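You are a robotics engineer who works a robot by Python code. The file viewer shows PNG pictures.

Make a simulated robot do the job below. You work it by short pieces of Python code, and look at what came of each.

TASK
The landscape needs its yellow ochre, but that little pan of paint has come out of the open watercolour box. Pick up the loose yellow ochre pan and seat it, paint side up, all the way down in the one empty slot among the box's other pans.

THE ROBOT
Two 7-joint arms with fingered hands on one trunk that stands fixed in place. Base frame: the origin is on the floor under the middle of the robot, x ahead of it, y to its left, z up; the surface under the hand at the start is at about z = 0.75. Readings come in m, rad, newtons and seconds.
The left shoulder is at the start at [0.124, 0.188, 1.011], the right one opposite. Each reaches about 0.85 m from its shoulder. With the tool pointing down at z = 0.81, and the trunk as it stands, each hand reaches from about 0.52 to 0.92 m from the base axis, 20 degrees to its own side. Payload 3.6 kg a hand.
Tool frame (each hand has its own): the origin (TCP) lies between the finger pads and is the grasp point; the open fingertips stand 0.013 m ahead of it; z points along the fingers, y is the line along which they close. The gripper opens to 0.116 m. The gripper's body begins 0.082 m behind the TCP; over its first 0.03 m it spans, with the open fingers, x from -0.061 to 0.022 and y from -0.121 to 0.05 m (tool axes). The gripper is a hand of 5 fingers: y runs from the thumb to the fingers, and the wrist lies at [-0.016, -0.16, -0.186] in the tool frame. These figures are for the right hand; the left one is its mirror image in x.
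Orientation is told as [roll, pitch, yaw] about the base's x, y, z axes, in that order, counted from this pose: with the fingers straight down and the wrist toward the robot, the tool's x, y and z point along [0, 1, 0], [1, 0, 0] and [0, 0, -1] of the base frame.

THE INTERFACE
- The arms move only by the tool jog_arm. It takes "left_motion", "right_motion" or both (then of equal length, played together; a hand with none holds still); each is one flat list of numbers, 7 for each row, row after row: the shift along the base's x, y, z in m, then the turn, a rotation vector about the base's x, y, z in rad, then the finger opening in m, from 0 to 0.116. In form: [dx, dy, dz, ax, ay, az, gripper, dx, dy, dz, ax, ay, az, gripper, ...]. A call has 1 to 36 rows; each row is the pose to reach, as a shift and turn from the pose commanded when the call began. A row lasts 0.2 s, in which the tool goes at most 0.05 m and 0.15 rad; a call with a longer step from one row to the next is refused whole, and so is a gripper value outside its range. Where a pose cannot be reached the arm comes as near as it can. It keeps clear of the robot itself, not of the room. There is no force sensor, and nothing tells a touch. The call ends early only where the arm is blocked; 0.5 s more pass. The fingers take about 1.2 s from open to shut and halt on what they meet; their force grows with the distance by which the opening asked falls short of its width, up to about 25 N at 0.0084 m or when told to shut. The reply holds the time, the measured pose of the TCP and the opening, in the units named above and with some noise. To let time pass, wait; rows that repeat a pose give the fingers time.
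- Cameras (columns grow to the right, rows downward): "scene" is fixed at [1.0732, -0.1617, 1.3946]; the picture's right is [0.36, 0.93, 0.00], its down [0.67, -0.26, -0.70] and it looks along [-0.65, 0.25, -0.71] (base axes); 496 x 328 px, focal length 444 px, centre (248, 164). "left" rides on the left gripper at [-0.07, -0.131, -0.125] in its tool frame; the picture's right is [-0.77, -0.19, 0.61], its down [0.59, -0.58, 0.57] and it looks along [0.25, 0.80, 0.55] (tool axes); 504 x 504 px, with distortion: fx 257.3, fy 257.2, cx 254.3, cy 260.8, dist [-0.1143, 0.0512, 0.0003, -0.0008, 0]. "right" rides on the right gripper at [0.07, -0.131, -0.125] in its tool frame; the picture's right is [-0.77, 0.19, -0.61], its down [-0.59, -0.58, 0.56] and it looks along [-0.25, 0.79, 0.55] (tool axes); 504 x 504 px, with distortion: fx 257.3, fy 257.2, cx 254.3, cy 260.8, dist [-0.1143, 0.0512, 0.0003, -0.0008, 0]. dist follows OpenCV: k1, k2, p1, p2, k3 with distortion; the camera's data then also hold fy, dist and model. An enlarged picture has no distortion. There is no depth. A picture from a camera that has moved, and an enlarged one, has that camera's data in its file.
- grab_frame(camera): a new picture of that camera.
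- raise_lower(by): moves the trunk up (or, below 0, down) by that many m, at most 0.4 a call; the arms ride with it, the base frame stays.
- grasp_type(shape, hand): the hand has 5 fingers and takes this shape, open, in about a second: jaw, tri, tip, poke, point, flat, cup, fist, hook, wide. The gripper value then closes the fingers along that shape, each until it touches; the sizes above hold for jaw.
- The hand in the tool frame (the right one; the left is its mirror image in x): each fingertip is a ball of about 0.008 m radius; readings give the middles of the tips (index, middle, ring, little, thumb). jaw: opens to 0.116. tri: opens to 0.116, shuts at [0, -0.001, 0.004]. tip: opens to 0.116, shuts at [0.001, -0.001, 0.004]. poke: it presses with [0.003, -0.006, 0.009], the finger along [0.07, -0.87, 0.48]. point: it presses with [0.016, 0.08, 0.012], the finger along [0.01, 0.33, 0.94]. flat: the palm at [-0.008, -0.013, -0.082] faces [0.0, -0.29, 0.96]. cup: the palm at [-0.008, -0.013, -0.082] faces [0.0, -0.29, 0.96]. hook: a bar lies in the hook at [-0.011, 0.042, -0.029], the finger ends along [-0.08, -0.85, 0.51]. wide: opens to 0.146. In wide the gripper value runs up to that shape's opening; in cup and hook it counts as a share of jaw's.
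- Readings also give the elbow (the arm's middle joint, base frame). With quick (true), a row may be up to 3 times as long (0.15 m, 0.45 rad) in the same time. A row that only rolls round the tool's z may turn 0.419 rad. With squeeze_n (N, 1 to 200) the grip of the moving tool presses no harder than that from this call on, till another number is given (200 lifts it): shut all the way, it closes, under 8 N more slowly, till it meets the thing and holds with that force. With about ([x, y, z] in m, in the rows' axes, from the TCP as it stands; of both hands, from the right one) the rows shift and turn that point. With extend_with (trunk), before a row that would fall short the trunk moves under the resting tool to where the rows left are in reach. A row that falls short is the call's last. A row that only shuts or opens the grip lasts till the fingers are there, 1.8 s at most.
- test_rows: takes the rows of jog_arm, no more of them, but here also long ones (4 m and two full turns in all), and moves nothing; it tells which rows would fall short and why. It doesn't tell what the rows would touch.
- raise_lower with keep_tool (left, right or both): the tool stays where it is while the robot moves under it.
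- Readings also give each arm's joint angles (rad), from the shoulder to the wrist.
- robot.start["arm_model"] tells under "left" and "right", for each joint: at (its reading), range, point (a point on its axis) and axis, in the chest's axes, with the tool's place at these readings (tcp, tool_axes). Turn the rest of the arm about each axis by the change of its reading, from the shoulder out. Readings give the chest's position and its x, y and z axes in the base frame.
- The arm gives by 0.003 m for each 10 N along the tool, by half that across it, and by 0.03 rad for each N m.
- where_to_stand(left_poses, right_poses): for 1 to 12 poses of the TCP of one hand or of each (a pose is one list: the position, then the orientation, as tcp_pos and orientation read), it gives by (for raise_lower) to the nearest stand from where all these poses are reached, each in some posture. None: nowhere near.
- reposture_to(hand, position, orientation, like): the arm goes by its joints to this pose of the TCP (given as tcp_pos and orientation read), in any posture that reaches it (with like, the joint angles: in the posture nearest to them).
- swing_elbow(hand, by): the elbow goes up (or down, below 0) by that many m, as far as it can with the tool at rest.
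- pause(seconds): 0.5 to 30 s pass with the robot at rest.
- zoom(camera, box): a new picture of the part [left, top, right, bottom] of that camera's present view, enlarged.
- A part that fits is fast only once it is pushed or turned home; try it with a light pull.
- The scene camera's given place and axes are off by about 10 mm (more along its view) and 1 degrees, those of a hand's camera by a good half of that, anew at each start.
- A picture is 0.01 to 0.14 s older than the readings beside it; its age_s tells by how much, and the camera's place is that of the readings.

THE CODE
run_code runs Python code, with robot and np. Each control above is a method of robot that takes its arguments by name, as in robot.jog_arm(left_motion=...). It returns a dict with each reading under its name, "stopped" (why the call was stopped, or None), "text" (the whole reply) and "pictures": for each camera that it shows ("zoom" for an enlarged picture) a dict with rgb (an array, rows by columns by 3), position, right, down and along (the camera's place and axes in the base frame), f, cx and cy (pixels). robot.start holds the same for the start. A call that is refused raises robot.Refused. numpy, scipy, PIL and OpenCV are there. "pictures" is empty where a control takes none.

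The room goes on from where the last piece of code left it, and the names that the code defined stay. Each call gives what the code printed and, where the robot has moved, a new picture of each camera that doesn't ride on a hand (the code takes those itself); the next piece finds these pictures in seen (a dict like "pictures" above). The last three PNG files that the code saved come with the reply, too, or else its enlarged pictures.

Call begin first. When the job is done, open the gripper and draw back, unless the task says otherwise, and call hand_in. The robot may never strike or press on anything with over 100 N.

Request:
begin()

```text
The code runs in /workdir/runs/start0.
time_s: 0.0
left_tcp_pos: [0.5613, 0.209, 1.0325]
left_orientation: [-0.001, 0.0, 0.0]
left_gripper_width: 0.1158
left_shape: jaw
left_fingertips: [[-0.0091, 0.0659, 0.0045], [0.0094, 0.066, 0.0054], [0.0276, 0.066, -0.0004], [0.0439, 0.0649, -0.0201], [0.0003, -0.0676, 0.004]]
left_joint angles: [1.356, 1.103, -0.091, 2.11, 1.089, -2.007, 0.833]
left_elbow: [0.348, 0.4084, 0.997]
right_tcp_pos: [0.5511, -0.2318, 1.0171]
right_orientation: [0.0, 0.0, 0.0]
right_gripper_width: 0.1161
right_shape: jaw
right_fingertips: [[0.009, 0.0659, 0.0049], [-0.0092, 0.0661, 0.0043], [-0.0283, 0.066, -0.0006], [-0.044, 0.0664, -0.0199], [0.0004, -0.0667, 0.0036]]
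right_joint angles: [1.23, 1.164, -0.003, 2.154, 1.126, -1.958, 0.808]
right_elbow: [0.3254, -0.4261, 0.9852]
trunk travel left (down, up): [-0.2, 0.562]
chest position: [0.0832, 0.0001, 1.0074]
chest axes: [[0.9619, -0.0002, -0.2732], [0.0002, 1.0, 0.0], [0.2732, -0.0001, 0.9619]]
at 0 s; pictures: scene
```

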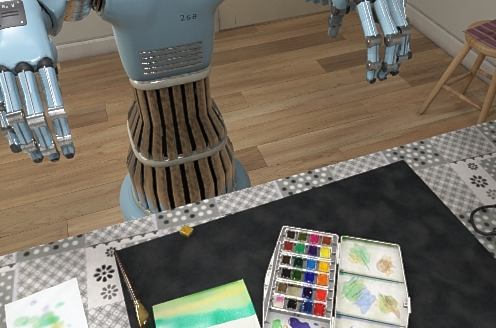

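```python
from PIL import Image
import cv2, json
def save(p,name,scale=1):
    im=Image.fromarray(np.asarray(p['rgb']).astype(np.uint8))
    if scale!=1: im=im.resize((int(im.width*scale),int(im.height*scale)),Image.LANCZOS)
    im.save(name)
print(robot.start.keys())
print(robot.start['arm_model'])
z1=robot.zoom(camera='scene',box=[255,215,355,328])
z2=robot.zoom(camera='scene',box=[160,205,215,255])
save(z1['pictures']['zoom'],'z1.png');save(z2['pictures']['zoom'],'z2.png')
print({k:v for k,v in z1['pictures']['zoom'].items() if k!='rgb'}, z1['pictures']['zoom']['rgb'].shape)
l=robot.grab_frame(camera='left');r=robot.grab_frame(camera='right')
Image.fromarray(np.hstack([l['pictures']['left']['rgb'],r['pictures']['right']['rgb']])).save('lr.png')
print({k:v for k,v in r['pictures']['right'].items() if k!='rgb'})
print(r['text'])
```

```text
dict_keys(['stopped', 'text', 'time_s', 'left_tcp_pos', 'left_orientation', 'left_gripper_width', 'left_shape', 'left_fingertips', 'left_joint angles', 'left_elbow', 'right_tcp_pos', 'right_orientation', 'right_gripper_width', 'right_shape', 'right_fingertips', 'right_joint angles', 'right_elbow', 'trunk travel left (down, up)', 'chest position', 'chest axes', 'pictures', 'arm_model'])
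{'left': {'at': [1.3556, 1.1034, -0.09146, 2.10958, 1.08909, -2.00695, 0.8327], 'range': [[-1.15192, 2.96706], [-0.40143, 2.56563], [-2.56563, 2.56563], [0.03491, 2.51327], [-2.86234, 2.86234], [-2.00713, 2.00713], [-3.00197, 3.00197]], 'point': [[0.0195, 0.1246, 0.0], [0.0392, 0.188, 0.0151], [0.1027, 0.2564, 0.0218], [0.2588, 0.4061, 0.0635], [0.2698, 0.3575, 0.1464], [0.2481, 0.2262, 0.29], [0.2975, 0.2262, 0.2658]], 'axis': [[0.0001, -0.9553, -0.2955], [0.2131, -0.2887, 0.9334], [-0.6782, -0.7314, -0.0714], [0.6809, -0.5888, -0.4355], [0.1106, 0.6705, -0.7336], [-0.3261, -0.6728, -0.6641], [-0.8977, 0.0002, 0.4406]], 'slides': [False, False, False, False, False, False, False], 'tcp': [0.453, 0.21, 0.1545], 'tool_axes': [[0.0002, 1.0, 0.0], [0.962, -0.0002, 0.2732], [0.2732, 0.0, -0.962]]}, 'right': {'at': [1.22976, 1.16466, -0.00279, 2.15443, 1.12504, -1.95739, 0.80739], 'range': [[-1.15192, 2.96706], [-0.40143, 2.56563], [-2.56563, 2.56563], [0.03491, 2.51327], [-2.86234, 2.86234], [-2.00713, 2.00713], [-3.00197, 3.00197]], 'point': [[0.0195, -0.1246, 0.0], [0.0385, -0.1886, 0.0128], [0.0957, -0.2627, 0.0144], [0.2391, -0.4273, 0.0445], [0.2542, -0.3803, 0.1277], [0.2431, -0.2492, 0.2727], [0.2925, -0.2492, 0.2485]], 'axis': [[-0.0001, -0.9553, 0.2955], [-0.3341, -0.2785, -0.9004], [0.6116, -0.791, 0.0177], [-0.7162, -0.5439, 0.4372], [-0.0565, 0.6696, 0.7406], [0.3188, -0.6908, 0.649], [0.8976, 0.0001, -0.4408]], 'slides': [False, False, False, False, False, False, False], 'tcp': [0.448, -0.233, 0.1372], 'tool_axes': [[-0.0005, 1.0, -0.0007], [0.962, 0.0007, 0.273], [0.273, -0.0005, -0.962]]}}
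{'position': array([ 1.0732, -0.1617,  1.3946]), 'right': array([0.3615, 0.9324, 0.    ]), 'down': array([ 0.665 , -0.2578, -0.7009]), 'along': array([-0.6535,  0.2534, -0.7132]), 'f': 1290.2, 'cx': 82.5, 'cy': -148.0, 'age_s': 0.034} (328, 496, 3)
{'position': array([ 0.4201, -0.1624,  1.1424]), 'right': array([ 0.1875, -0.7686,  0.6117]), 'down': array([-0.5766, -0.5903, -0.5649]), 'along': array([ 0.7952, -0.2468, -0.5538]), 'f': 257.3, 'cx': 254.3, 'cy': 260.8, 'fy': 257.2, 'dist': array([-0.1143,  0.0512,  0.0003, -0.0008,  0.    ]), 'model': 'radial', 'age_s': 0.029}
taken
at 0 s; pictures: z1.png, z2.png, lr.png
```

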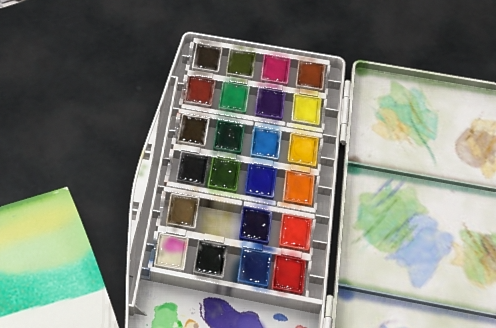

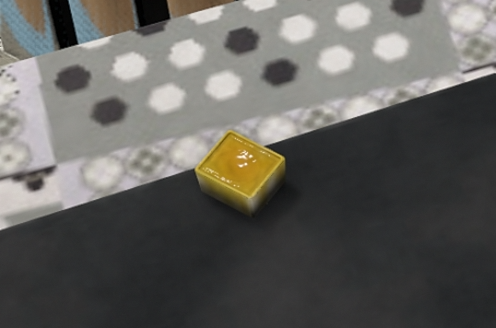

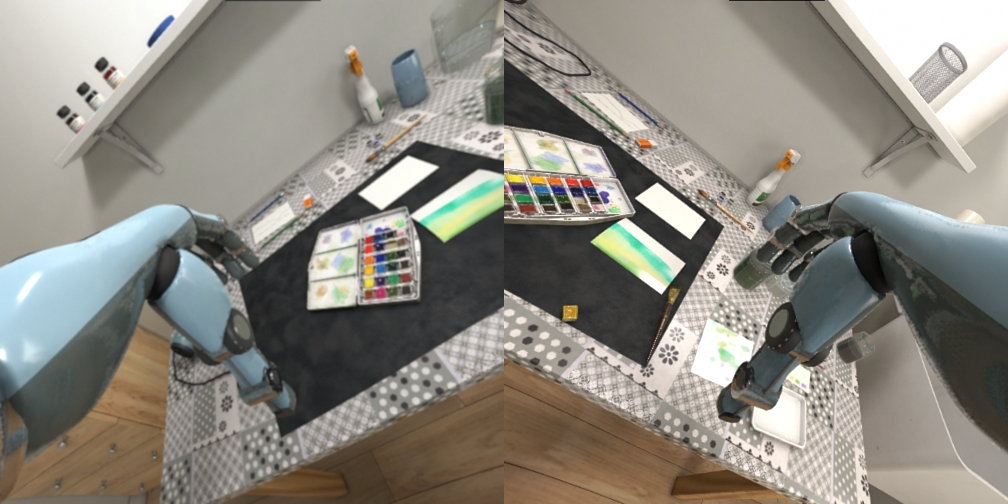

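```python
def cam(p): return {k:(np.array(v) if k in('position','right','down','along','dist') else v) for k,v in p.items() if k!='rgb'}
def ray(c,u,v):
    fy=c.get('fy',c['f'])
    if 'dist' in c and c['dist'] is not None and np.any(c['dist']):
        K=np.array([[c['f'],0,c['cx']],[0,fy,c['cy']],[0,0,1.]])
        x,y=cv2.undistortPointsIter(np.array([[[u,v]]],float),K,np.array(c['dist'],float),None,None,(3,100,1e-9))[0,0]
    else: x,y=(u-c['cx'])/c['f'],(v-c['cy'])/fy
    d=x*np.array(c['right'])+y*np.array(c['down'])+np.array(c['along'])
    return np.array(c['position']),d/np.linalg.norm(d)
def onz(c,u,v,z):
    o,d=ray(c,u,v); return o+d*(z-o[2])/d[2]
def proj(c,P):
    q=np.array(P)-np.array(c['position']); x,y,z=q@c['right'],q@c['down'],q@c['along']
    x/=z;y/=z
    if 'dist' in c and c['dist'] is not None:
        k1,k2,p1,p2,k3=c['dist']; r2=x*x+y*y; s=1+k1*r2+k2*r2*r2+k3*r2**3
        x,y=x*s+2*p1*x*y+p2*(r2+2*x*x), y*s+p1*(r2+2*y*y)+2*p2*x*y
    return np.array([c['f']*x+c['cx'],c.get('fy',c['f'])*y+c['cy']])
def tri(rays):
    A=np.zeros((3,3));b=np.zeros(3)
    for o,d in rays:
        M=np.eye(3)-np.outer(d,d);A+=M;b+=M@o
    P=np.linalg.solve(A,b)
    return P,[float(np.linalg.norm(np.cross(P-o,d))) for o,d in rays]
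def zoom(camera,box,name=None,scale=1):
    p=robot.zoom(camera=camera,box=[float(b) for b in box])['pictures']['zoom']
    if name: save(p,name,scale)
    return p
np.set_printoptions(precision=4,suppress=True)
zs=zoom('scene',[265,265,335,320],'a.png',2)
zr=zoom('right',[36,282,96,342],'b.png',2)
zl=zoom('left',[345,220,435,310],'c.png',2)
for z in (zs,zr,zl): print(cam(z),z['rgb'].shape)
zp=z2['pictures']['zoom']
print(onz(zp,242,162,0.76))
print(onz(z1['pictures']['zoom'],218,218,0.76))
```

```text
{'position': array([ 1.0732, -0.1617,  1.3946]), 'right': array([0.3615, 0.9324, 0.    ]), 'down': array([ 0.665 , -0.2578, -0.7009]), 'along': array([-0.6535,  0.2534, -0.7132]), 'f': 2650.8, 'cx': -62.1, 'cy': -602.3, 'age_s': 0.034} (328, 496, 3)
{'position': array([ 0.4201, -0.1624,  1.1424]), 'right': array([ 0.1875, -0.7686,  0.6117]), 'down': array([-0.5766, -0.5903, -0.5649]), 'along': array([ 0.7952, -0.2468, -0.5538]), 'f': 1916.3, 'cx': 1728.1, 'cy': -151.5, 'age_s': 0.029} (504, 504, 3)
{'position': array([0.4301, 0.1407, 1.158 ]), 'right': array([-0.1883, -0.7693, -0.6105]), 'down': array([-0.5768,  0.5897, -0.5653]), 'along': array([ 0.7949,  0.2457, -0.5548]), 'f': 1318.2, 'cx': -471.6, 'cy': 229.3, 'age_s': 0.048} (504, 504, 3)
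[ 0.603  -0.0945  0.76  ]
[0.7762 0.0319 0.76  ]
at 0 s; pictures: a.png, b.png, c.png
```

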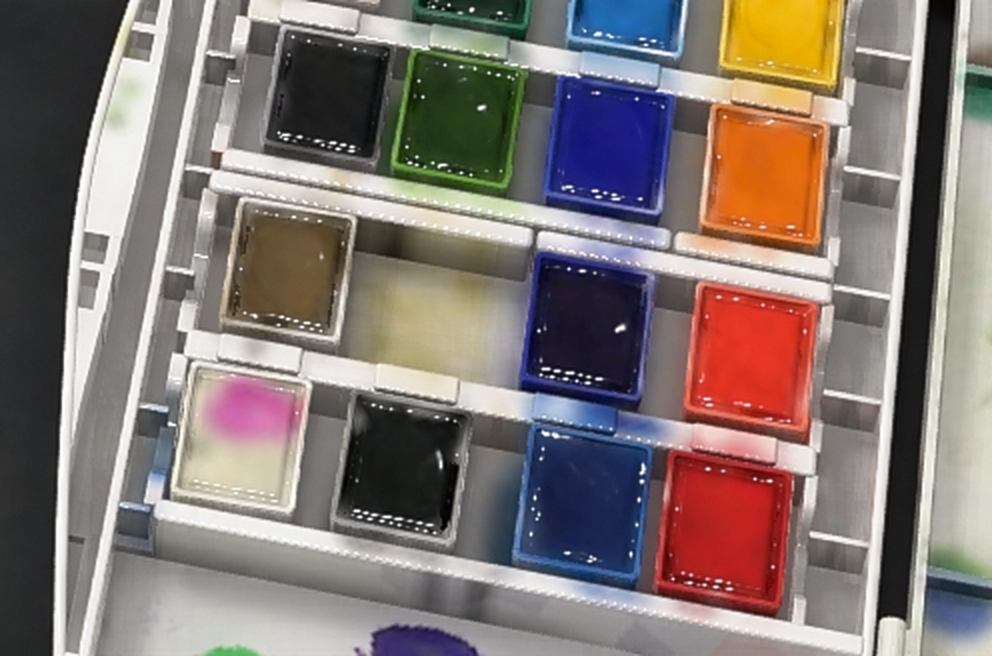

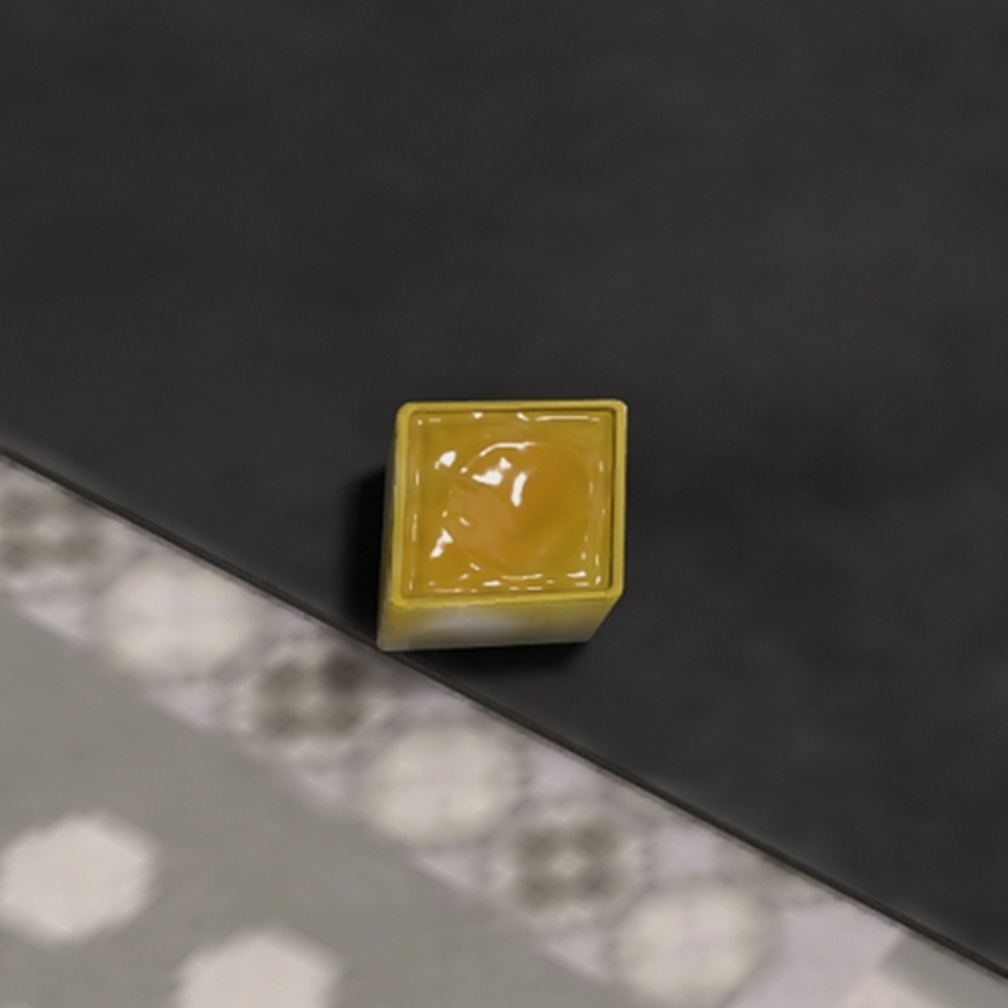

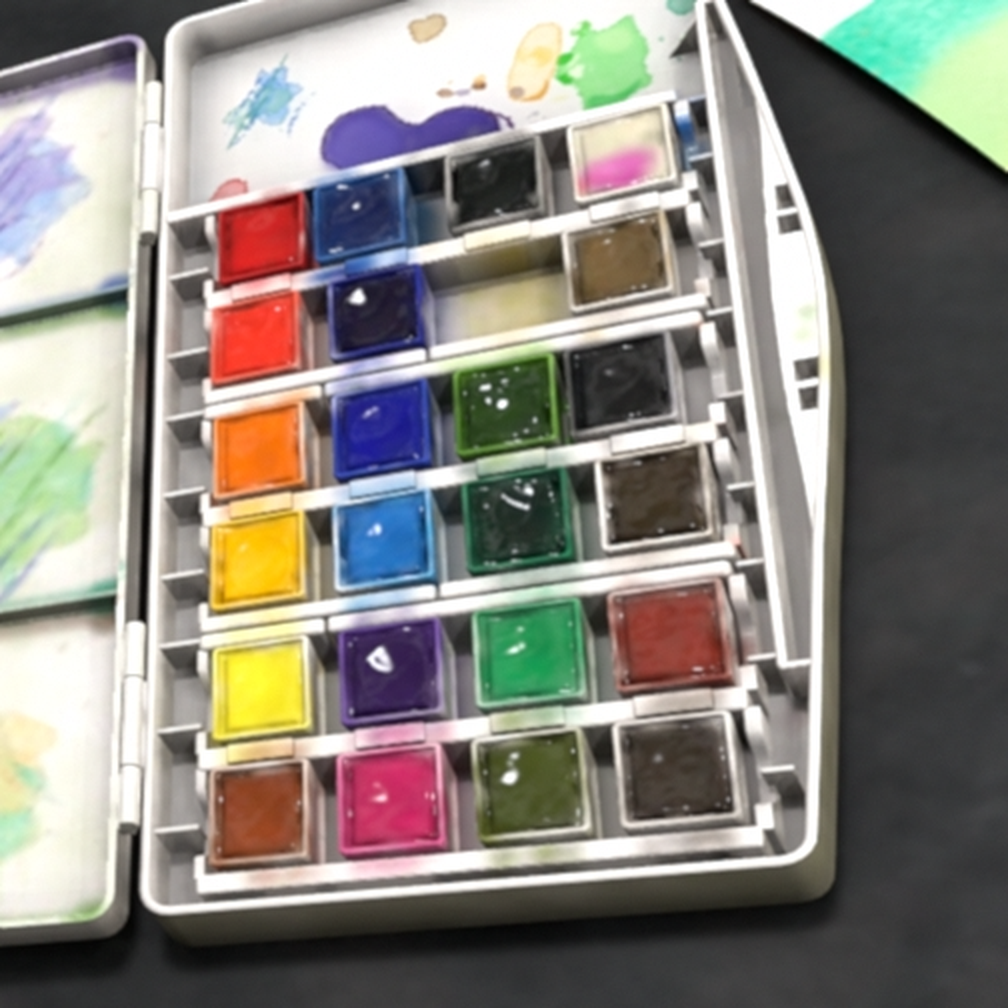

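```python
cr=cam(zr);cs=cam(zp)
R_=[(398,401),(629,399),(625,598),(389,606)]
S_=[(229,129),(287,158),(253,196),(194,166)]
for u,v in R_: print('r',onz(cr,u/2,v/2,0.765))
for u,v in S_: print('s',onz(cs,u,v,0.765))
print(tri([ray(cr,510/2,501/2),ray(cs,241,162)]))
# box pans
cl=cam(zl);cs2=cam(zs)
pairs={'brown':((621,262),(289,269)),'navy':((376,311),(589,326)),'green':((506,402),(458,118)),'black':((496,184),(403,467)),'red':((255,338),(752,356)),'white':((623,152),(241,437))}
for k,(a,b) in pairs.items(): print(k,tri([ray(cl,a[0]/2,a[1]/2),ray(cs2,b[0]/2,b[1]/2)]))
for k,q in {'brown':[(238,196),(358,210),(339,344),(219,326)],'navy':[(537,250),(657,266),(642,404),(520,386)]}.items():
    P=np.array([onz(cs2,u/2,v/2,0.765) for u,v in q]);print(k,P,np.linalg.norm(P-np.roll(P,1,0),axis=1))
P=np.array([onz(cr,u/2,v/2,0.765) for u,v in R_]);print(np.linalg.norm(P-np.roll(P,1,0),axis=1))
```

```text
r [ 0.5979 -0.0774  0.765 ]
r [ 0.6078 -0.0902  0.765 ]
r [ 0.5929 -0.102   0.765 ]
r [ 0.5831 -0.0892  0.765 ]
s [ 0.5951 -0.0954  0.765 ]
s [ 0.6098 -0.0836  0.765 ]
s [ 0.6183 -0.0953  0.765 ]
s [ 0.6034 -0.1072  0.765 ]
(array([ 0.5994, -0.0912,  0.756 ]), [0.0031854727108203027, 0.00318547271082031])
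brown (array([0.7637, 0.0205, 0.7544]), [0.003019874273367333, 0.0030198742733672447])
navy (array([0.7855, 0.0541, 0.7545]), [0.0030770866443068554, 0.003077086644306831])
green (array([0.7516, 0.051 , 0.7551]), [0.0029242543121143164, 0.002924254312114297])
black (array([0.7948, 0.023 , 0.7543]), [0.003332885356554451, 0.0033328853565543133])
red (array([0.7969, 0.0723, 0.7542]), [0.0031487626457628597, 0.0031487626457629243])
white (array([0.7837, 0.0051, 0.7547]), [0.0034449316264502775, 0.0034449316264502437])
brown [[0.7556 0.0128 0.765 ]
 [0.7632 0.0267 0.765 ]
 [0.7799 0.0163 0.765 ]
 [0.7719 0.0029 0.765 ]] [0.0191 0.0159 0.0196 0.0156]
navy [[0.777  0.0462 0.765 ]
 [0.7848 0.0598 0.765 ]
 [0.8015 0.0491 0.765 ]
 [0.7936 0.0356 0.765 ]] [0.0197 0.0157 0.0199 0.0156]
[0.019  0.0162 0.019  0.0161]
at 0 s; pictures: none, as the robot has not moved
```

```python
from scipy.spatial.transform import Rotation as Rot
R0=np.array([[0,1,0],[1,0,0],[0,0,-1.]]).T
def Rof(o): return Rot.from_euler('xyz',o).as_matrix()@R0
def oof(R): return Rot.from_matrix(R@R0.T).as_euler('xyz')
def show(r,h='right'):
    print('t',r['time_s'],'stopped',r['stopped'],'pos',r[h+'_tcp_pos'],'ori',np.round(np.degrees(r[h+'_orientation']),1),'w',r[h+'_gripper_width'],'\n tips',r[h+'_fingertips'],'\n q',r[h+'_joint angles'],'elbow',r[h+'_elbow'])
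r=robot.grasp_type(shape='tip',hand='right');show(r)
for w in (0.06,0.03,0.022,0.016):
    r=robot.jog_arm(right_motion=[0,0,0,0,0,0,w]);show(r)
print(r['text'])
p=robot.grab_frame(camera='right')['pictures']['right'];save(p,'a.png',2)
zoom('scene',[0,40,130,190],'b.png',2)
```

```text
t 0.9 stopped None pos [0.5511, -0.2317, 1.0172] ori [0. 0. 0.] w 0.1067 
 tips [[-0.0007, 0.0662, 0.004], [-0.0091, -0.0201, -0.039], [-0.0264, -0.0257, -0.0481], [-0.0385, -0.0279, -0.0534], [0.0004, -0.0667, 0.0036]] 
 q [1.23, 1.164, -0.003, 2.155, 1.126, -1.958, 0.808] elbow [0.3229, -0.428, 0.9878]
t 3.0 stopped None pos [0.5512, -0.2317, 1.0172] ori [0. 0. 0.] w 0.0601 
 tips [[-0.0005, 0.0375, 0.0053], [-0.0094, -0.0197, -0.041], [-0.0251, -0.027, -0.0515], [-0.0368, -0.0284, -0.0607], [0.0006, -0.039, 0.0048]] 
 q [1.23, 1.164, -0.003, 2.154, 1.126, -1.958, 0.808] elbow [0.3229, -0.4277, 0.9822]
t 4.4 stopped None pos [0.5512, -0.2317, 1.0171] ori [0. 0. 0.] w 0.0306 
 tips [[-0.0007, 0.0228, 0.0049], [-0.0092, -0.0206, -0.0411], [-0.0259, -0.0264, -0.051], [-0.0368, -0.0284, -0.0607], [0.0007, -0.0249, 0.004]] 
 q [1.23, 1.164, -0.003, 2.154, 1.126, -1.958, 0.808] elbow [0.3229, -0.4277, 0.9822]
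t 5.3 stopped None pos [0.5512, -0.2317, 1.0172] ori [0. 0. 0.] w 0.0118 
 tips [[-0.0002, 0.0189, 0.0053], [-0.0102, -0.021, -0.041], [-0.0261, -0.026, -0.0512], [-0.0368, -0.0284, -0.0607], [0.0009, -0.0182, 0.0067]] 
 q [1.23, 1.164, -0.003, 2.154, 1.126, -1.957, 0.808] elbow [0.3229, -0.4277, 0.9822]
t 6.4 stopped None pos [0.5512, -0.2317, 1.0172] ori [0. 0. 0.] w 0.0157 
 tips [[-0.0005, 0.017, 0.0052], [-0.0102, -0.021, -0.041], [-0.0261, -0.026, -0.0512], [-0.0368, -0.0284, -0.0607], [0.0005, -0.0176, 0.004]] 
 q [1.23, 1.164, -0.003, 2.154, 1.126, -1.958, 0.808] elbow [0.3229, -0.4277, 0.9822]
time_s: 6.4
left_tcp_pos: [0.5612, 0.2091, 1.0325]
left_orientation: [-0.001, 0.0, 0.0]
left_gripper_width: 0.1158
left_shape: jaw
left_fingertips: [[-0.0091, 0.0659, 0.0045], [0.0094, 0.066, 0.0054], [0.0276, 0.066, -0.0004], [0.0439, 0.0649, -0.0201], [0.0003, -0.0676, 0.004]]
left_joint angles: [1.356, 1.103, -0.091, 2.11, 1.089, -2.007, 0.833]
left_elbow: [0.348, 0.4084, 0.997]
right_tcp_pos: [0.5512, -0.2317, 1.0172]
right_orientation: [0.0, 0.0, 0.0]
right_gripper_width: 0.0157
right_shape: tip
right_fingertips: [[-0.0005, 0.017, 0.0052], [-0.0102, -0.021, -0.041], [-0.0261, -0.026, -0.0512], [-0.0368, -0.0284, -0.0607], [0.0005, -0.0176, 0.004]]
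right_joint angles: [1.23, 1.164, -0.003, 2.154, 1.126, -1.958, 0.808]
right_elbow: [0.3229, -0.4277, 0.9822]
right joints allow a turn about the tool's z of: [2.094, -1.745]
trunk travel left (down, up): [-0.2, 0.562]
chest position: [0.0832, 0.0001, 1.0074]
chest axes: [[0.9619, 0.0, -0.2733], [0.0, 1.0, 0.0], [0.2733, 0.0, 0.9619]]
at 6 s; pictures: scene, a.png, b.png
```

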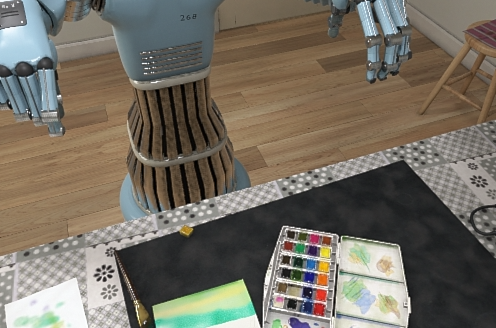

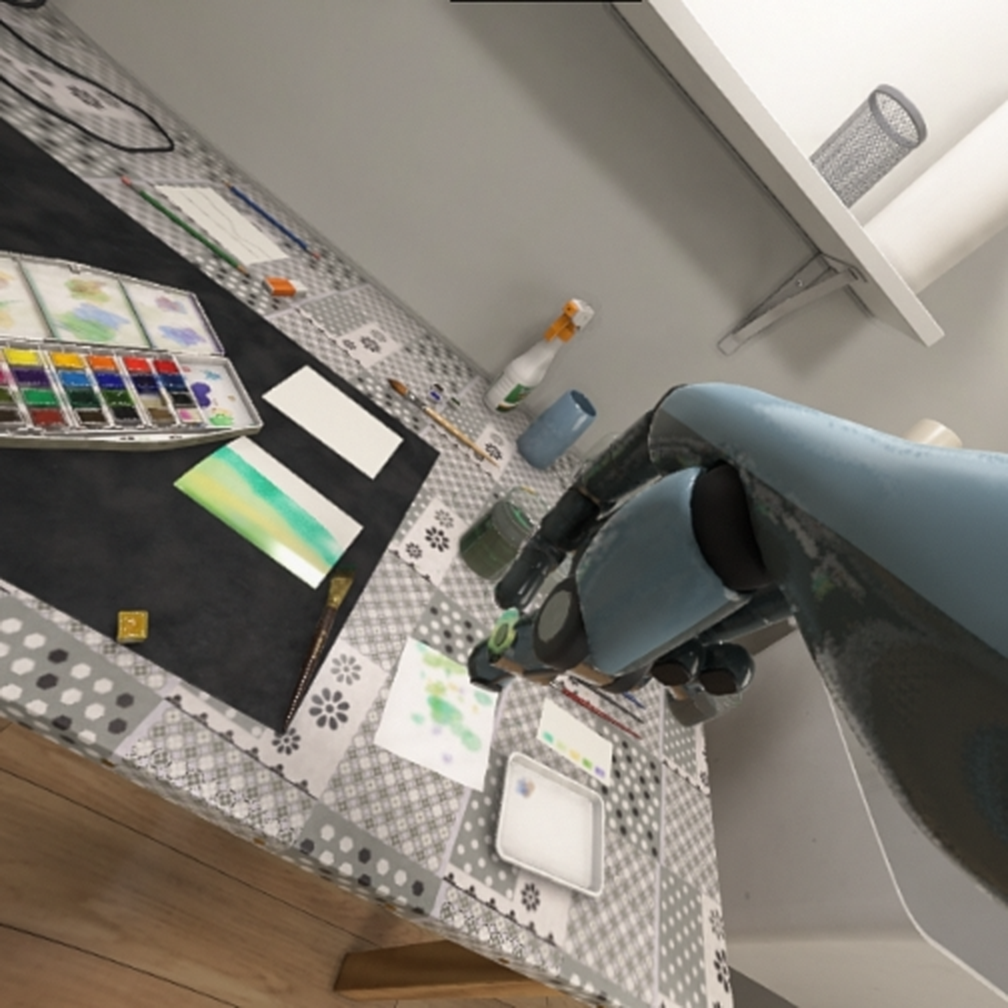

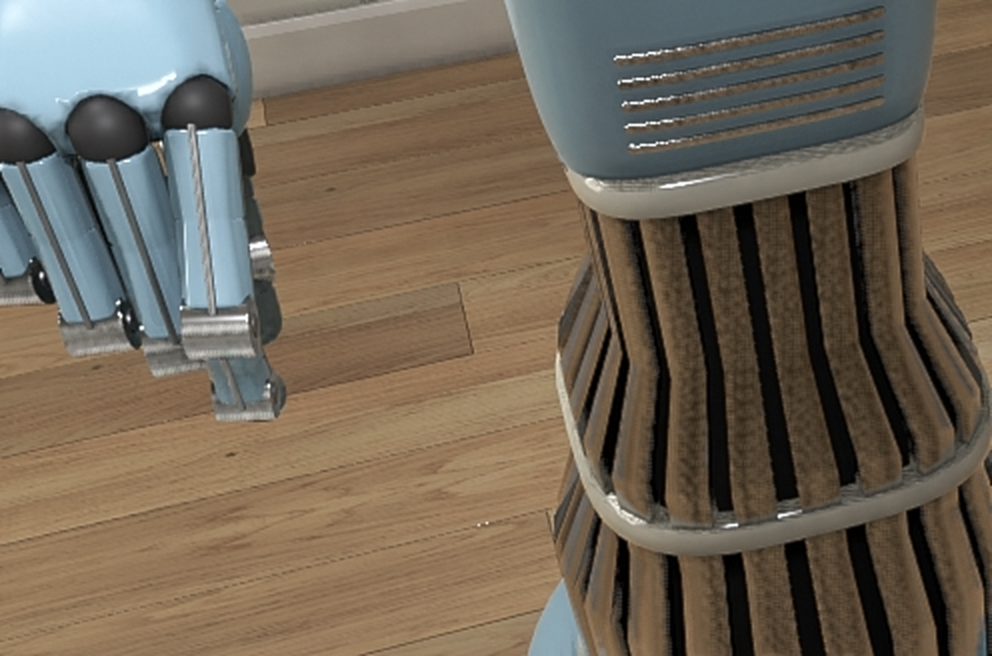

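```python
last=r
cmd={h:dict(p=np.array(last[h+'_tcp_pos']),R=Rof([0,0,0]),w=w) for h,w in(('left',0.116),('right',0.016))}
def rows_for(h,p=None,R=None,w=None,step=0.03,astep=0.1,n=None,hold=0):
    c=cmd[h]
    p=c['p'] if p is None else np.array(p,float); R=c['R'] if R is None else R; w=c['w'] if w is None else w
    d=p-c['p']; a=Rot.from_matrix(R@c['R'].T).as_rotvec()
    if n is None: n=max(1,int(np.ceil(max(np.linalg.norm(d)/step,np.linalg.norm(a)/astep))))
    rows=[]
    for i in range(1,n+1):
        s=i/n; rows+= list(d*s)+list(a*s)+[w]
    rows+=rows[-7:]*hold
    return [float(x) for x in rows],p,R,w
def move(h,p=None,R=None,w=None,step=0.03,astep=0.1,n=None,hold=0,quiet=False,**kw):
    global last
    rows,p,R,w=rows_for(h,p,R,w,step,astep,n,hold)
    r=robot.jog_arm(**{h+'_motion':rows},**kw); last=r
    mp=np.array(r[h+'_tcp_pos']); mR=Rof(r[h+'_orientation'])
    ea=np.linalg.norm(Rot.from_matrix(mR@R.T).as_rotvec())
    if r['stopped'] or np.linalg.norm(mp-p)>0.01 or ea>0.05:
        print('!!!',r['stopped'],r['text'][:600]); cmd[h].update(p=mp,R=mR,w=w)
    else: cmd[h].update(p=p,R=R,w=w)
    if not quiet: print(h,'t',r['time_s'],'pos',mp,'err mm',np.round((mp-p)*1000,1),'ori',np.round(np.degrees(r[h+'_orientation']),1),'w',r[h+'_gripper_width'],'q',r[h+'_joint angles'])
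    return r
def test(h,p=None,R=None,**k):
    rows,*_=rows_for(h,p,R,**k); t=robot.test_rows(**{h+'_motion':rows}); print(t['text'][:700]); return t
def E(roll=0,pitch=0,yaw=0): return Rof(np.radians([roll,pitch,yaw]))
def look(h,P,half,name=None,scale=2):
    f=robot.grab_frame(camera=h)['pictures'][h]; u,v=proj(cam(f),P)
    W,H=(496,328) if h=='scene' else (504,504)
    hv=half*H/W
    u=np.clip(u,half,W-half);v=np.clip(v,hv,H-hv)
    return zoom(h,[u-half,v-hv,u+half,v+hv],name,scale)
test('left',[0.60,0.0,1.0],E(0,0,-60))
test('left',[0.62,0.05,0.98],E(0,0,-50))
for yaw,p in ((38,[0.6,-0.09,0.76]),(-52,[0.6,-0.09,0.76]),(128,[0.6,-0.09,0.76]),(58,[0.775,0.037,0.77]),(-32,[0.775,0.037,0.77])):
    print(yaw,p);test('right',p,E(0,0,yaw))
```

```text
every row is in reach
left fingertips at the last pose, as now bent (base frame): [[0.624, -0.061, 0.995], [0.641, -0.051, 0.995], [0.656, -0.042, 1.0], [0.67, -0.034, 1.02], [0.566, 0.059, 0.996]]
every row is in reach
left fingertips at the last pose, as now bent (base frame): [[0.655, -0.006, 0.975], [0.669, 0.007, 0.975], [0.683, 0.018, 0.98], [0.695, 0.029, 1.0], [0.576, 0.102, 0.976]]
38 [0.6, -0.09, 0.76]
every row is in reach
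right fingertips at the last pose, as now bent (base frame): [[0.613, -0.081, 0.755], [0.589, -0.112, 0.801], [0.595, -0.128, 0.811], [0.599, -0.138, 0.82], [0.585, -0.102, 0.756]]
-52 [0.6, -0.09, 0.76]
every row is in reach
right fingertips at the last pose, as now bent (base frame): [[0.61, -0.105, 0.755], [0.579, -0.081, 0.801], [0.563, -0.087, 0.811], [0.553, -0.091, 0.82], [0.589, -0.076, 0.756]]
128 [0.6, -0.09, 0.76]
every row is in reach
right fingertips at the last pose, as now bent (base frame): [[0.589, -0.078, 0.755], [0.62, -0.102, 0.801], [0.636, -0.096, 0.811], [0.646, -0.091, 0.82], [0.61, -0.106, 0.756]]
58 [0.775, 0.037, 0.77]
every row is in reach
right fingertips at the last pose, as now bent (base frame): [[0.784, 0.05, 0.765], [0.772, 0.013, 0.811], [0.783, 0.0, 0.821], [0.791, -0.008, 0.83], [0.764, 0.021, 0.766]]
-32 [0.775, 0.037, 0.77]
every row is in reach
right fingertips at the last pose, as now bent (base frame): [[0.789, 0.027, 0.765], [0.751, 0.038, 0.811], [0.739, 0.027, 0.821], [0.73, 0.02, 0.83], [0.76, 0.046, 0.766]]
at 6 s; pictures: scene
```

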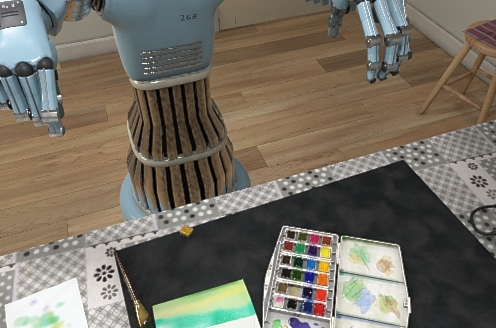

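```python
t=test('left',[0.66,-0.04,0.93],E(0,0,-75))
move('left',[0.66,-0.04,0.93],E(0,0,-75))
f=robot.grab_frame(camera='left')['pictures']['left'];save(f,'a.png',2)
P=np.array(last['right_tcp_pos'])
z=look('left',P,42,'b.png');print(cam(z))
z=look('right',P,60,'c.png');print(cam(z))
```

```text
every row is in reach
left fingertips at the last pose, as now bent (base frame): [[0.667, -0.105, 0.925], [0.686, -0.1, 0.925], [0.703, -0.096, 0.93], [0.719, -0.092, 0.95], [0.642, 0.026, 0.926]]
!!! None time_s: 9.8
left_tcp_pos: [0.6712, -0.0396, 0.9251]
left_orientation: [-0.018, 0.003, -1.304]
left_gripper_width: 0.1158
left_shape: jaw
left_fingertips: [[-0.0091, 0.0659, 0.0045], [0.0094, 0.066, 0.0054], [0.0276, 0.066, -0.0004], [0.0439, 0.0649, -0.0201], [0.0003, -0.0676, 0.004]]
left_joint angles: [1.504, 0.644, -0.442, 1.408, 1.497, -1.44, -0.393]
left_elbow: [0.4203, 0.2726, 0.963]
right_tcp_pos: [0.5638, -0.2335, 1.0124]
right_orientation: [-0.006, 0.009, -0.002]
right_gripper_width: 0.0159
right_shape: tip
right_fingertips: [[-0.0005, 0.017, 0.0052], [-0.0102, -0.021, -0.041], [-0.02
left t 9.8 pos [ 0.6712 -0.0396  0.9251] err mm [11.2  0.4 -4.9] ori [ -1.    0.2 -74.7] w 0.1158 q [1.504, 0.644, -0.442, 1.408, 1.497, -1.44, -0.393]
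{'position': array([0.5707, 0.0686, 1.051 ]), 'right': array([-0.802 , -0.0248, -0.5969]), 'down': array([ 0.4053,  0.7115, -0.574 ]), 'along': array([ 0.4389, -0.7022, -0.5605]), 'f': 1376.2, 'cx': 34.6, 'cy': 1415.6, 'age_s': 0.034}
{'position': array([ 0.4346, -0.1636,  1.1395]), 'right': array([ 0.1907, -0.7671,  0.6126]), 'down': array([-0.5826, -0.5907, -0.5582]), 'along': array([ 0.79  , -0.2505, -0.5596]), 'f': 1053.6, 'cx': 249.6, 'cy': 42.7, 'age_s': 0.048}
at 10 s; pictures: scene, a.png, b.png, c.png
```

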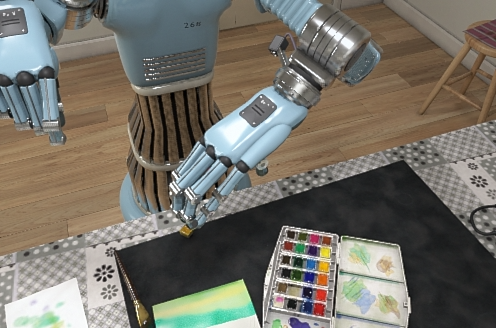

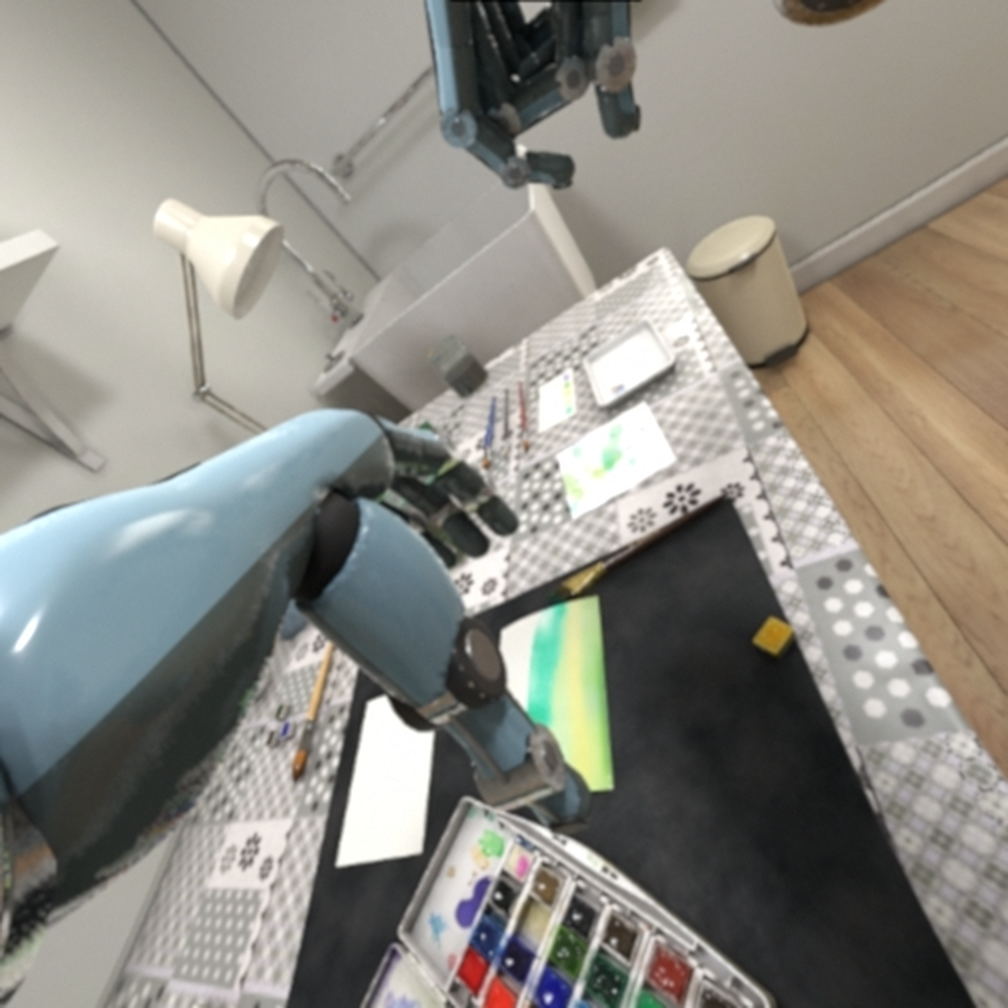

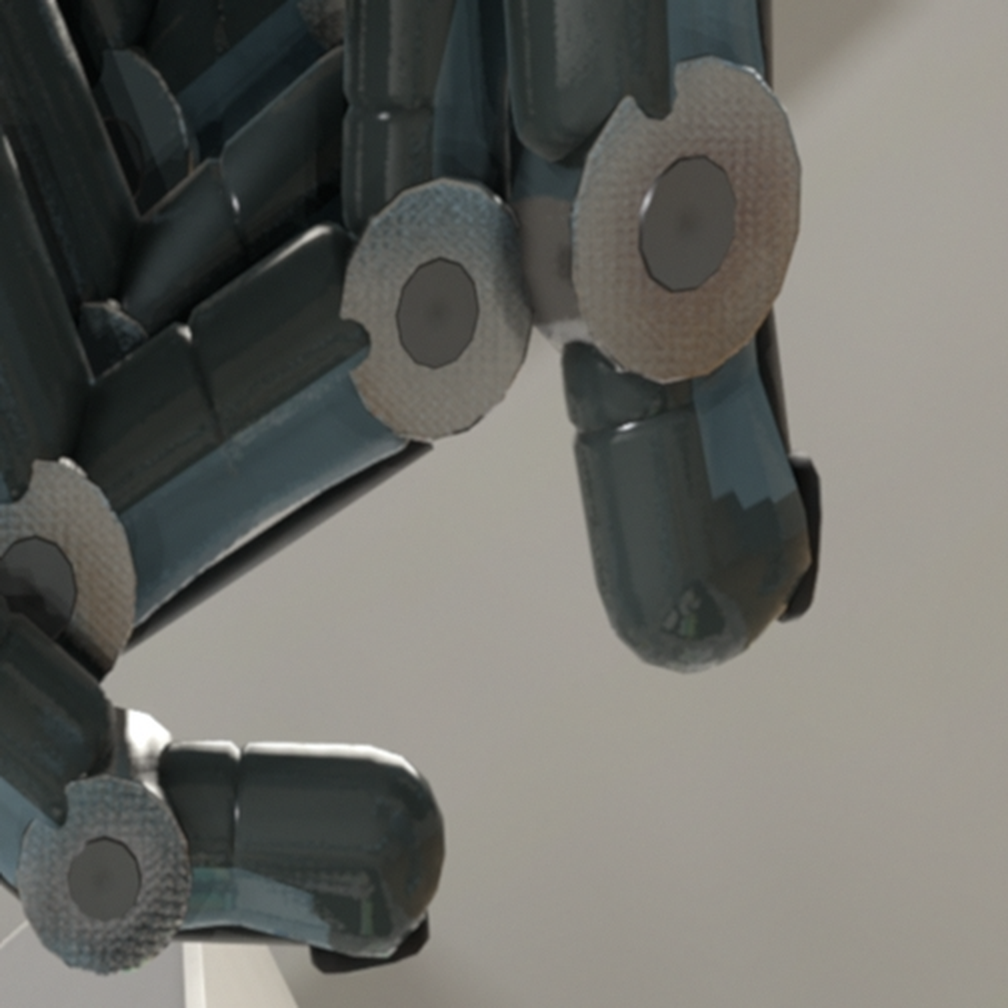

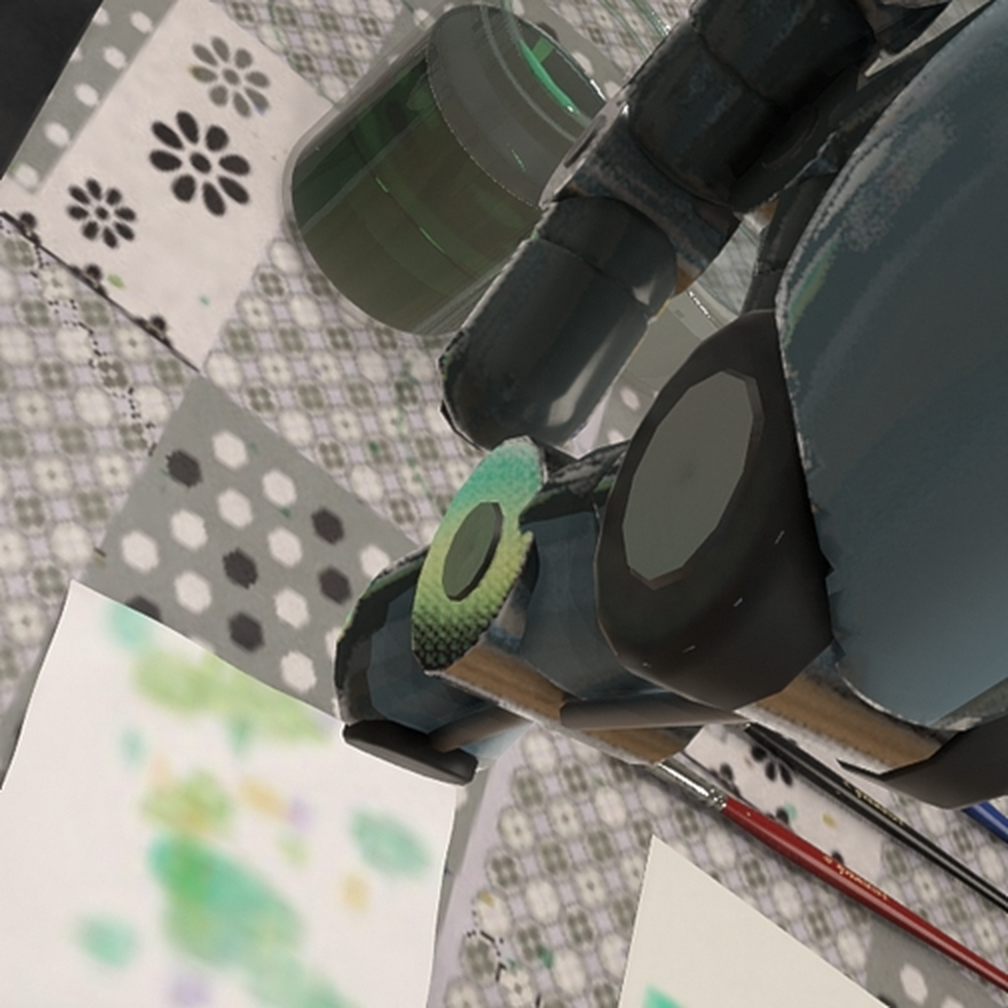

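```python
print(last['chest position'],last['chest axes'])
zside=z
for i in range(3):
    r=robot.pause(seconds=1.0);print(r['left_tcp_pos'],r['left_orientation'],r['right_tcp_pos'],r['right_orientation'],r['chest position'],r['chest axes'][0])
print(last['text'][600:])
```

```text
[0.1233, -0.0001, 1.0102] [[0.95, -0.0001, -0.3121], [0.0002, 1.0, 0.0003], [0.3121, -0.0003, 0.95]]
[0.6992, -0.0262, 0.9093] [-0.035, 0.025, -1.284] [0.5875, -0.2401, 1.0006] [-0.018, 0.042, -0.018] [0.2083, -0.0001, 1.0086] [0.9204, 0.0002, -0.3911]
[0.6189, -0.0499, 0.9487] [0.022, -0.01, -1.345] [0.5171, -0.231, 1.0299] [0.007, -0.026, 0.016] [0.1683, -0.0008, 1.0107] [0.9353, -0.0001, -0.3539]
[0.6448, -0.0433, 0.9372] [0.006, -0.004, -1.326] [0.5424, -0.2317, 1.0224] [0.003, -0.003, 0.0] [0.0811, -0.0003, 1.0075] [0.9625, -0.0002, -0.2713]
61, -0.026, -0.0512], [-0.0368, -0.0284, -0.0607], [0.0014, -0.017, 0.004]]
right_joint angles: [1.223, 1.192, 0.068, 2.243, 1.185, -2.009, 0.862]
right_elbow: [0.3209, -0.4322, 0.9863]
left joints allow a turn about the tool's z of: [0.349, -2.269]
trunk travel left (down, up): [-0.2, 0.562]
chest position: [0.1233, -0.0001, 1.0102]
chest axes: [[0.95, -0.0001, -0.3121], [0.0002, 1.0, 0.0003], [0.3121, -0.0003, 0.95]]
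at 13 s; pictures: scene
```

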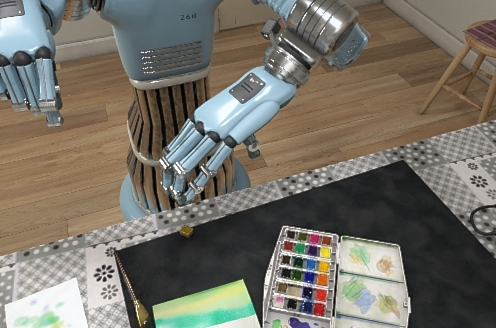

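```python
for i in range(8):
    r=robot.pause(seconds=1.0);print(r['time_s'],r['left_tcp_pos'],r['left_orientation'],r['right_tcp_pos'],r['right_orientation'],r['chest position'],r['chest axes'][0])
print(r['text'])
```

```text
13.8 [0.6949, -0.024, 0.908] [-0.059, 0.018, -1.262] [0.5724, -0.2371, 1.0086] [-0.007, 0.014, -0.019] [0.1558, 0.0005, 1.0107] [0.9398, 0.0003, -0.3418]
14.8 [0.6632, -0.0363, 0.9302] [-0.003, 0.007, -1.306] [0.5546, -0.2359, 1.0177] [-0.01, 0.0, -0.009] [0.2153, -0.0, 1.009] [0.9174, 0.0003, -0.398]
15.8 [0.608, -0.0581, 0.956] [0.034, -0.018, -1.363] [0.5189, -0.2258, 1.0377] [-0.007, -0.062, 0.043] [0.1093, 0.0009, 1.0099] [0.9544, 0.0001, -0.2987]
16.8 [0.681, -0.0369, 0.9181] [-0.031, 0.008, -1.286] [0.5693, -0.2347, 1.0097] [-0.005, 0.013, -0.002] [0.1323, -0.0013, 1.0077] [0.9468, 0.0001, -0.3219]
17.8 [0.6938, -0.0282, 0.9136] [-0.031, 0.019, -1.286] [0.5824, -0.2378, 1.0055] [-0.021, 0.03, -0.015] [0.2285, -0.0005, 1.0053] [0.9114, 0.0005, -0.4114]
18.8 [0.6039, -0.0576, 0.9544] [0.034, -0.012, -1.359] [0.5071, -0.2204, 1.0405] [0.004, -0.076, 0.068] [0.1194, 0.0001, 1.0084] [0.9511, 0.0001, -0.309]
19.8 [0.6885, -0.0332, 0.9138] [-0.054, 0.016, -1.27] [0.5728, -0.2346, 1.0083] [-0.005, 0.01, -0.004] [0.1392, -0.0011, 1.0093] [0.9448, 0.0, -0.3275]
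20.8 [0.6675, -0.0355, 0.9289] [0.005, 0.009, -1.299] [0.5567, -0.2368, 1.0161] [-0.015, 0.004, -0.012] [0.2174, 0.0004, 1.0066] [0.9157, 0.0003, -0.4019]
time_s: 20.8
left_tcp_pos: [0.6675, -0.0355, 0.9289]
left_orientation: [0.005, 0.009, -1.299]
left_gripper_width: 0.1158
left_shape: jaw
left_fingertips: [[-0.0091, 0.0659, 0.0045], [0.0094, 0.066, 0.0054], [0.0276, 0.066, -0.0004], [0.0439, 0.0649, -0.0201], [0.0003, -0.0676, 0.004]]
left_joint angles: [1.463, 0.761, -0.361, 1.892, 1.478, -1.489, -0.068]
left_elbow: [0.4076, 0.3119, 0.967]
right_tcp_pos: [0.5567, -0.2368, 1.0161]
right_orientation: [-0.015, 0.004, -0.012]
right_gripper_width: 0.0159
right_shape: tip
right_fingertips: [[-0.0005, 0.017, 0.0052], [-0.0103, -0.0213, -0.0404], [-0.0261, -0.026, -0.0512], [-0.0368, -0.0284, -0.0607], [-0.0007, -0.017, 0.0037]]
right_joint angles: [1.216, 1.431, 0.363, 2.478, 1.587, -2.051, 1.117]
right_elbow: [0.2631, -0.4673, 1.0382]
trunk travel left (down, up): [-0.2, 0.562]
chest position: [0.2174, 0.0004, 1.0066]
chest axes: [[0.9157, 0.0003, -0.4019], [-0.0003, 1.0, 0.0001], [0.4019, 0.0001, 0.9157]]
at 21 s; pictures: scene
```

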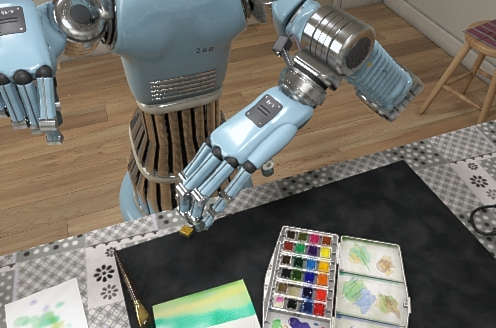

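```python
cmd['left'].update(p=np.array([0.66,-0.04,0.93]),R=E(0,0,-75))
def move(h,p=None,R=None,w=None,step=0.03,astep=0.1,n=None,hold=0,quiet=False,**kw):
    global last
    rows,p,R,w=rows_for(h,p,R,w,step,astep,n,hold)
    r=robot.jog_arm(**{h+'_motion':rows},**kw); last=r
    mp=np.array(r[h+'_tcp_pos'])
    cmd[h].update(p=p,R=R,w=w)
    if r['stopped']: print('!!! STOPPED',r['stopped'])
    if not r['text'].startswith('time_s'): print('TEXT',r['text'].split('time_s')[0])
    if not quiet: print(h,'t',r['time_s'],'pos',mp,'err mm',np.round((mp-p)*1000,1),'ori',np.round(np.degrees(r[h+'_orientation']),1),'w',r[h+'_gripper_width'],'q',r[h+'_joint angles'],'chest',r['chest position'])
    return r
def watch(n,dt=0.7):
    global last
    for i in range(n):
        r=last=robot.pause(seconds=dt);print(r['time_s'],r['left_tcp_pos'],r['left_orientation'],r['right_tcp_pos'],r['right_orientation'],r['chest position'])
move('left',[0.58,0.2,1.0],E(0,0,0))
watch(8)
```

```text
left t 24.5 pos [0.5946 0.2018 0.9973] err mm [14.6  1.8 -2.7] ori [-0.4  0.8 -0.1] w 0.1158 q [1.346, 1.255, -0.29, 2.128, 1.14, -1.768, 0.935] chest [0.0994, -0.0004, 1.0075]
25.2 [0.5848, 0.2042, 0.998] [0.004, 0.003, 0.011] [0.5531, -0.2341, 1.0143] [-0.011, -0.001, -0.003] [0.1319, 0.0004, 1.0093]
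25.9 [0.5655, 0.202, 1.008] [-0.004, -0.014, -0.001] [0.5334, -0.2328, 1.0272] [0.0, -0.014, 0.0] [0.0769, 0.0002, 1.0075]
26.6 [0.5863, 0.2006, 0.998] [0.003, 0.001, 0.001] [0.5566, -0.2336, 1.0154] [-0.001, 0.003, 0.0] [0.1044, 0.0001, 1.0086]
27.3 [0.5792, 0.2011, 0.9998] [0.001, -0.001, 0.001] [0.5492, -0.2326, 1.0186] [0.001, 0.002, 0.002] [0.0819, 0.0003, 1.0075]
28.0 [0.5772, 0.2002, 1.0022] [0.003, -0.004, 0.002] [0.5475, -0.2324, 1.0183] [0.001, -0.003, 0.0] [0.0814, 0.0003, 1.0075]
28.7 [0.5821, 0.2018, 1.0002] [0.001, -0.001, 0.0] [0.5528, -0.2324, 1.0172] [0.003, 0.001, 0.001] [0.0823, 0.0003, 1.0075]
29.4 [0.5818, 0.2019, 1.0004] [0.001, -0.001, 0.0] [0.5526, -0.2324, 1.0173] [0.003, 0.001, 0.001] [0.0821, 0.0003, 1.0075]
30.1 [0.5818, 0.2019, 1.0004] [0.001, -0.003, 0.0] [0.5525, -0.2324, 1.0174] [0.003, 0.001, 0.001] [0.0821, 0.0003, 1.0075]
at 30 s; pictures: scene
```

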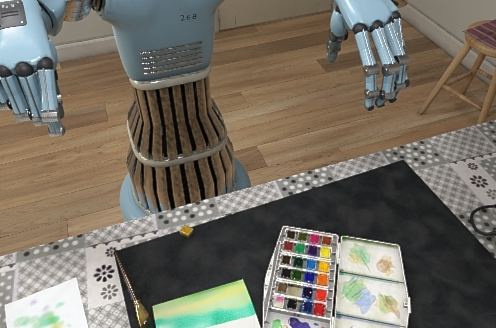

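```python
move('left',[0.64,0.27,0.97],E(0,0,-10),step=0.02)
watch(3)
move('right',[0.66,-0.15,0.92],E(0,0,25),step=0.02)
watch(5)
```

```text
left t 32.1 pos [0.6406 0.2715 0.9691] err mm [ 0.6  1.5 -0.9] ori [  0.1  -0.1 -10.1] w 0.1158 q [1.119, 1.299, -0.19, 1.831, 1.203, -1.436, 0.456] chest [0.0821, 0.0004, 1.0075]
32.8 [0.6406, 0.2714, 0.9692] [0.001, -0.002, -0.177] [0.5523, -0.2325, 1.0174] [0.003, 0.001, 0.001] [0.0821, 0.0004, 1.0075]
33.5 [0.6406, 0.2714, 0.9692] [0.001, -0.002, -0.177] [0.5523, -0.2324, 1.0174] [0.003, 0.001, 0.001] [0.0821, 0.0004, 1.0075]
34.2 [0.6406, 0.2714, 0.9692] [0.001, -0.002, -0.177] [0.5523, -0.2324, 1.0174] [0.003, 0.001, 0.001] [0.0821, 0.0004, 1.0075]
right t 37.4 pos [ 0.6586 -0.1525  0.9208] err mm [-1.4 -2.5  0.8] ori [ 0.2  0.2 25. ] w 0.0159 q [1.161, 1.035, -0.253, 1.918, 1.105, -1.456, 0.394] chest [0.1037, 0.0001, 1.01]
38.1 [0.6399, 0.2697, 0.971] [0.005, -0.002, -0.176] [0.6557, -0.1523, 0.9232] [0.001, 0.002, 0.436] [0.1006, 0.0, 1.0094]
38.8 [0.6383, 0.27, 0.9718] [0.004, -0.003, -0.176] [0.6528, -0.1519, 0.9235] [-0.001, 0.003, 0.441] [0.0888, -0.0007, 1.008]
39.5 [0.6421, 0.2714, 0.9698] [0.0, 0.0, -0.177] [0.6571, -0.1528, 0.9209] [0.004, 0.004, 0.437] [0.0827, 0.0002, 1.0081]
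40.2 [0.6447, 0.2708, 0.9702] [0.002, 0.0, -0.177] [0.6584, -0.1516, 0.9214] [0.004, 0.005, 0.437] [0.0913, -0.0004, 1.0087]
40.9 [0.6421, 0.2692, 0.9702] [0.005, 0.0, -0.176] [0.658, -0.1523, 0.9222] [0.002, 0.004, 0.437] [0.0972, -0.0002, 1.0088]
at 41 s; pictures: scene
```

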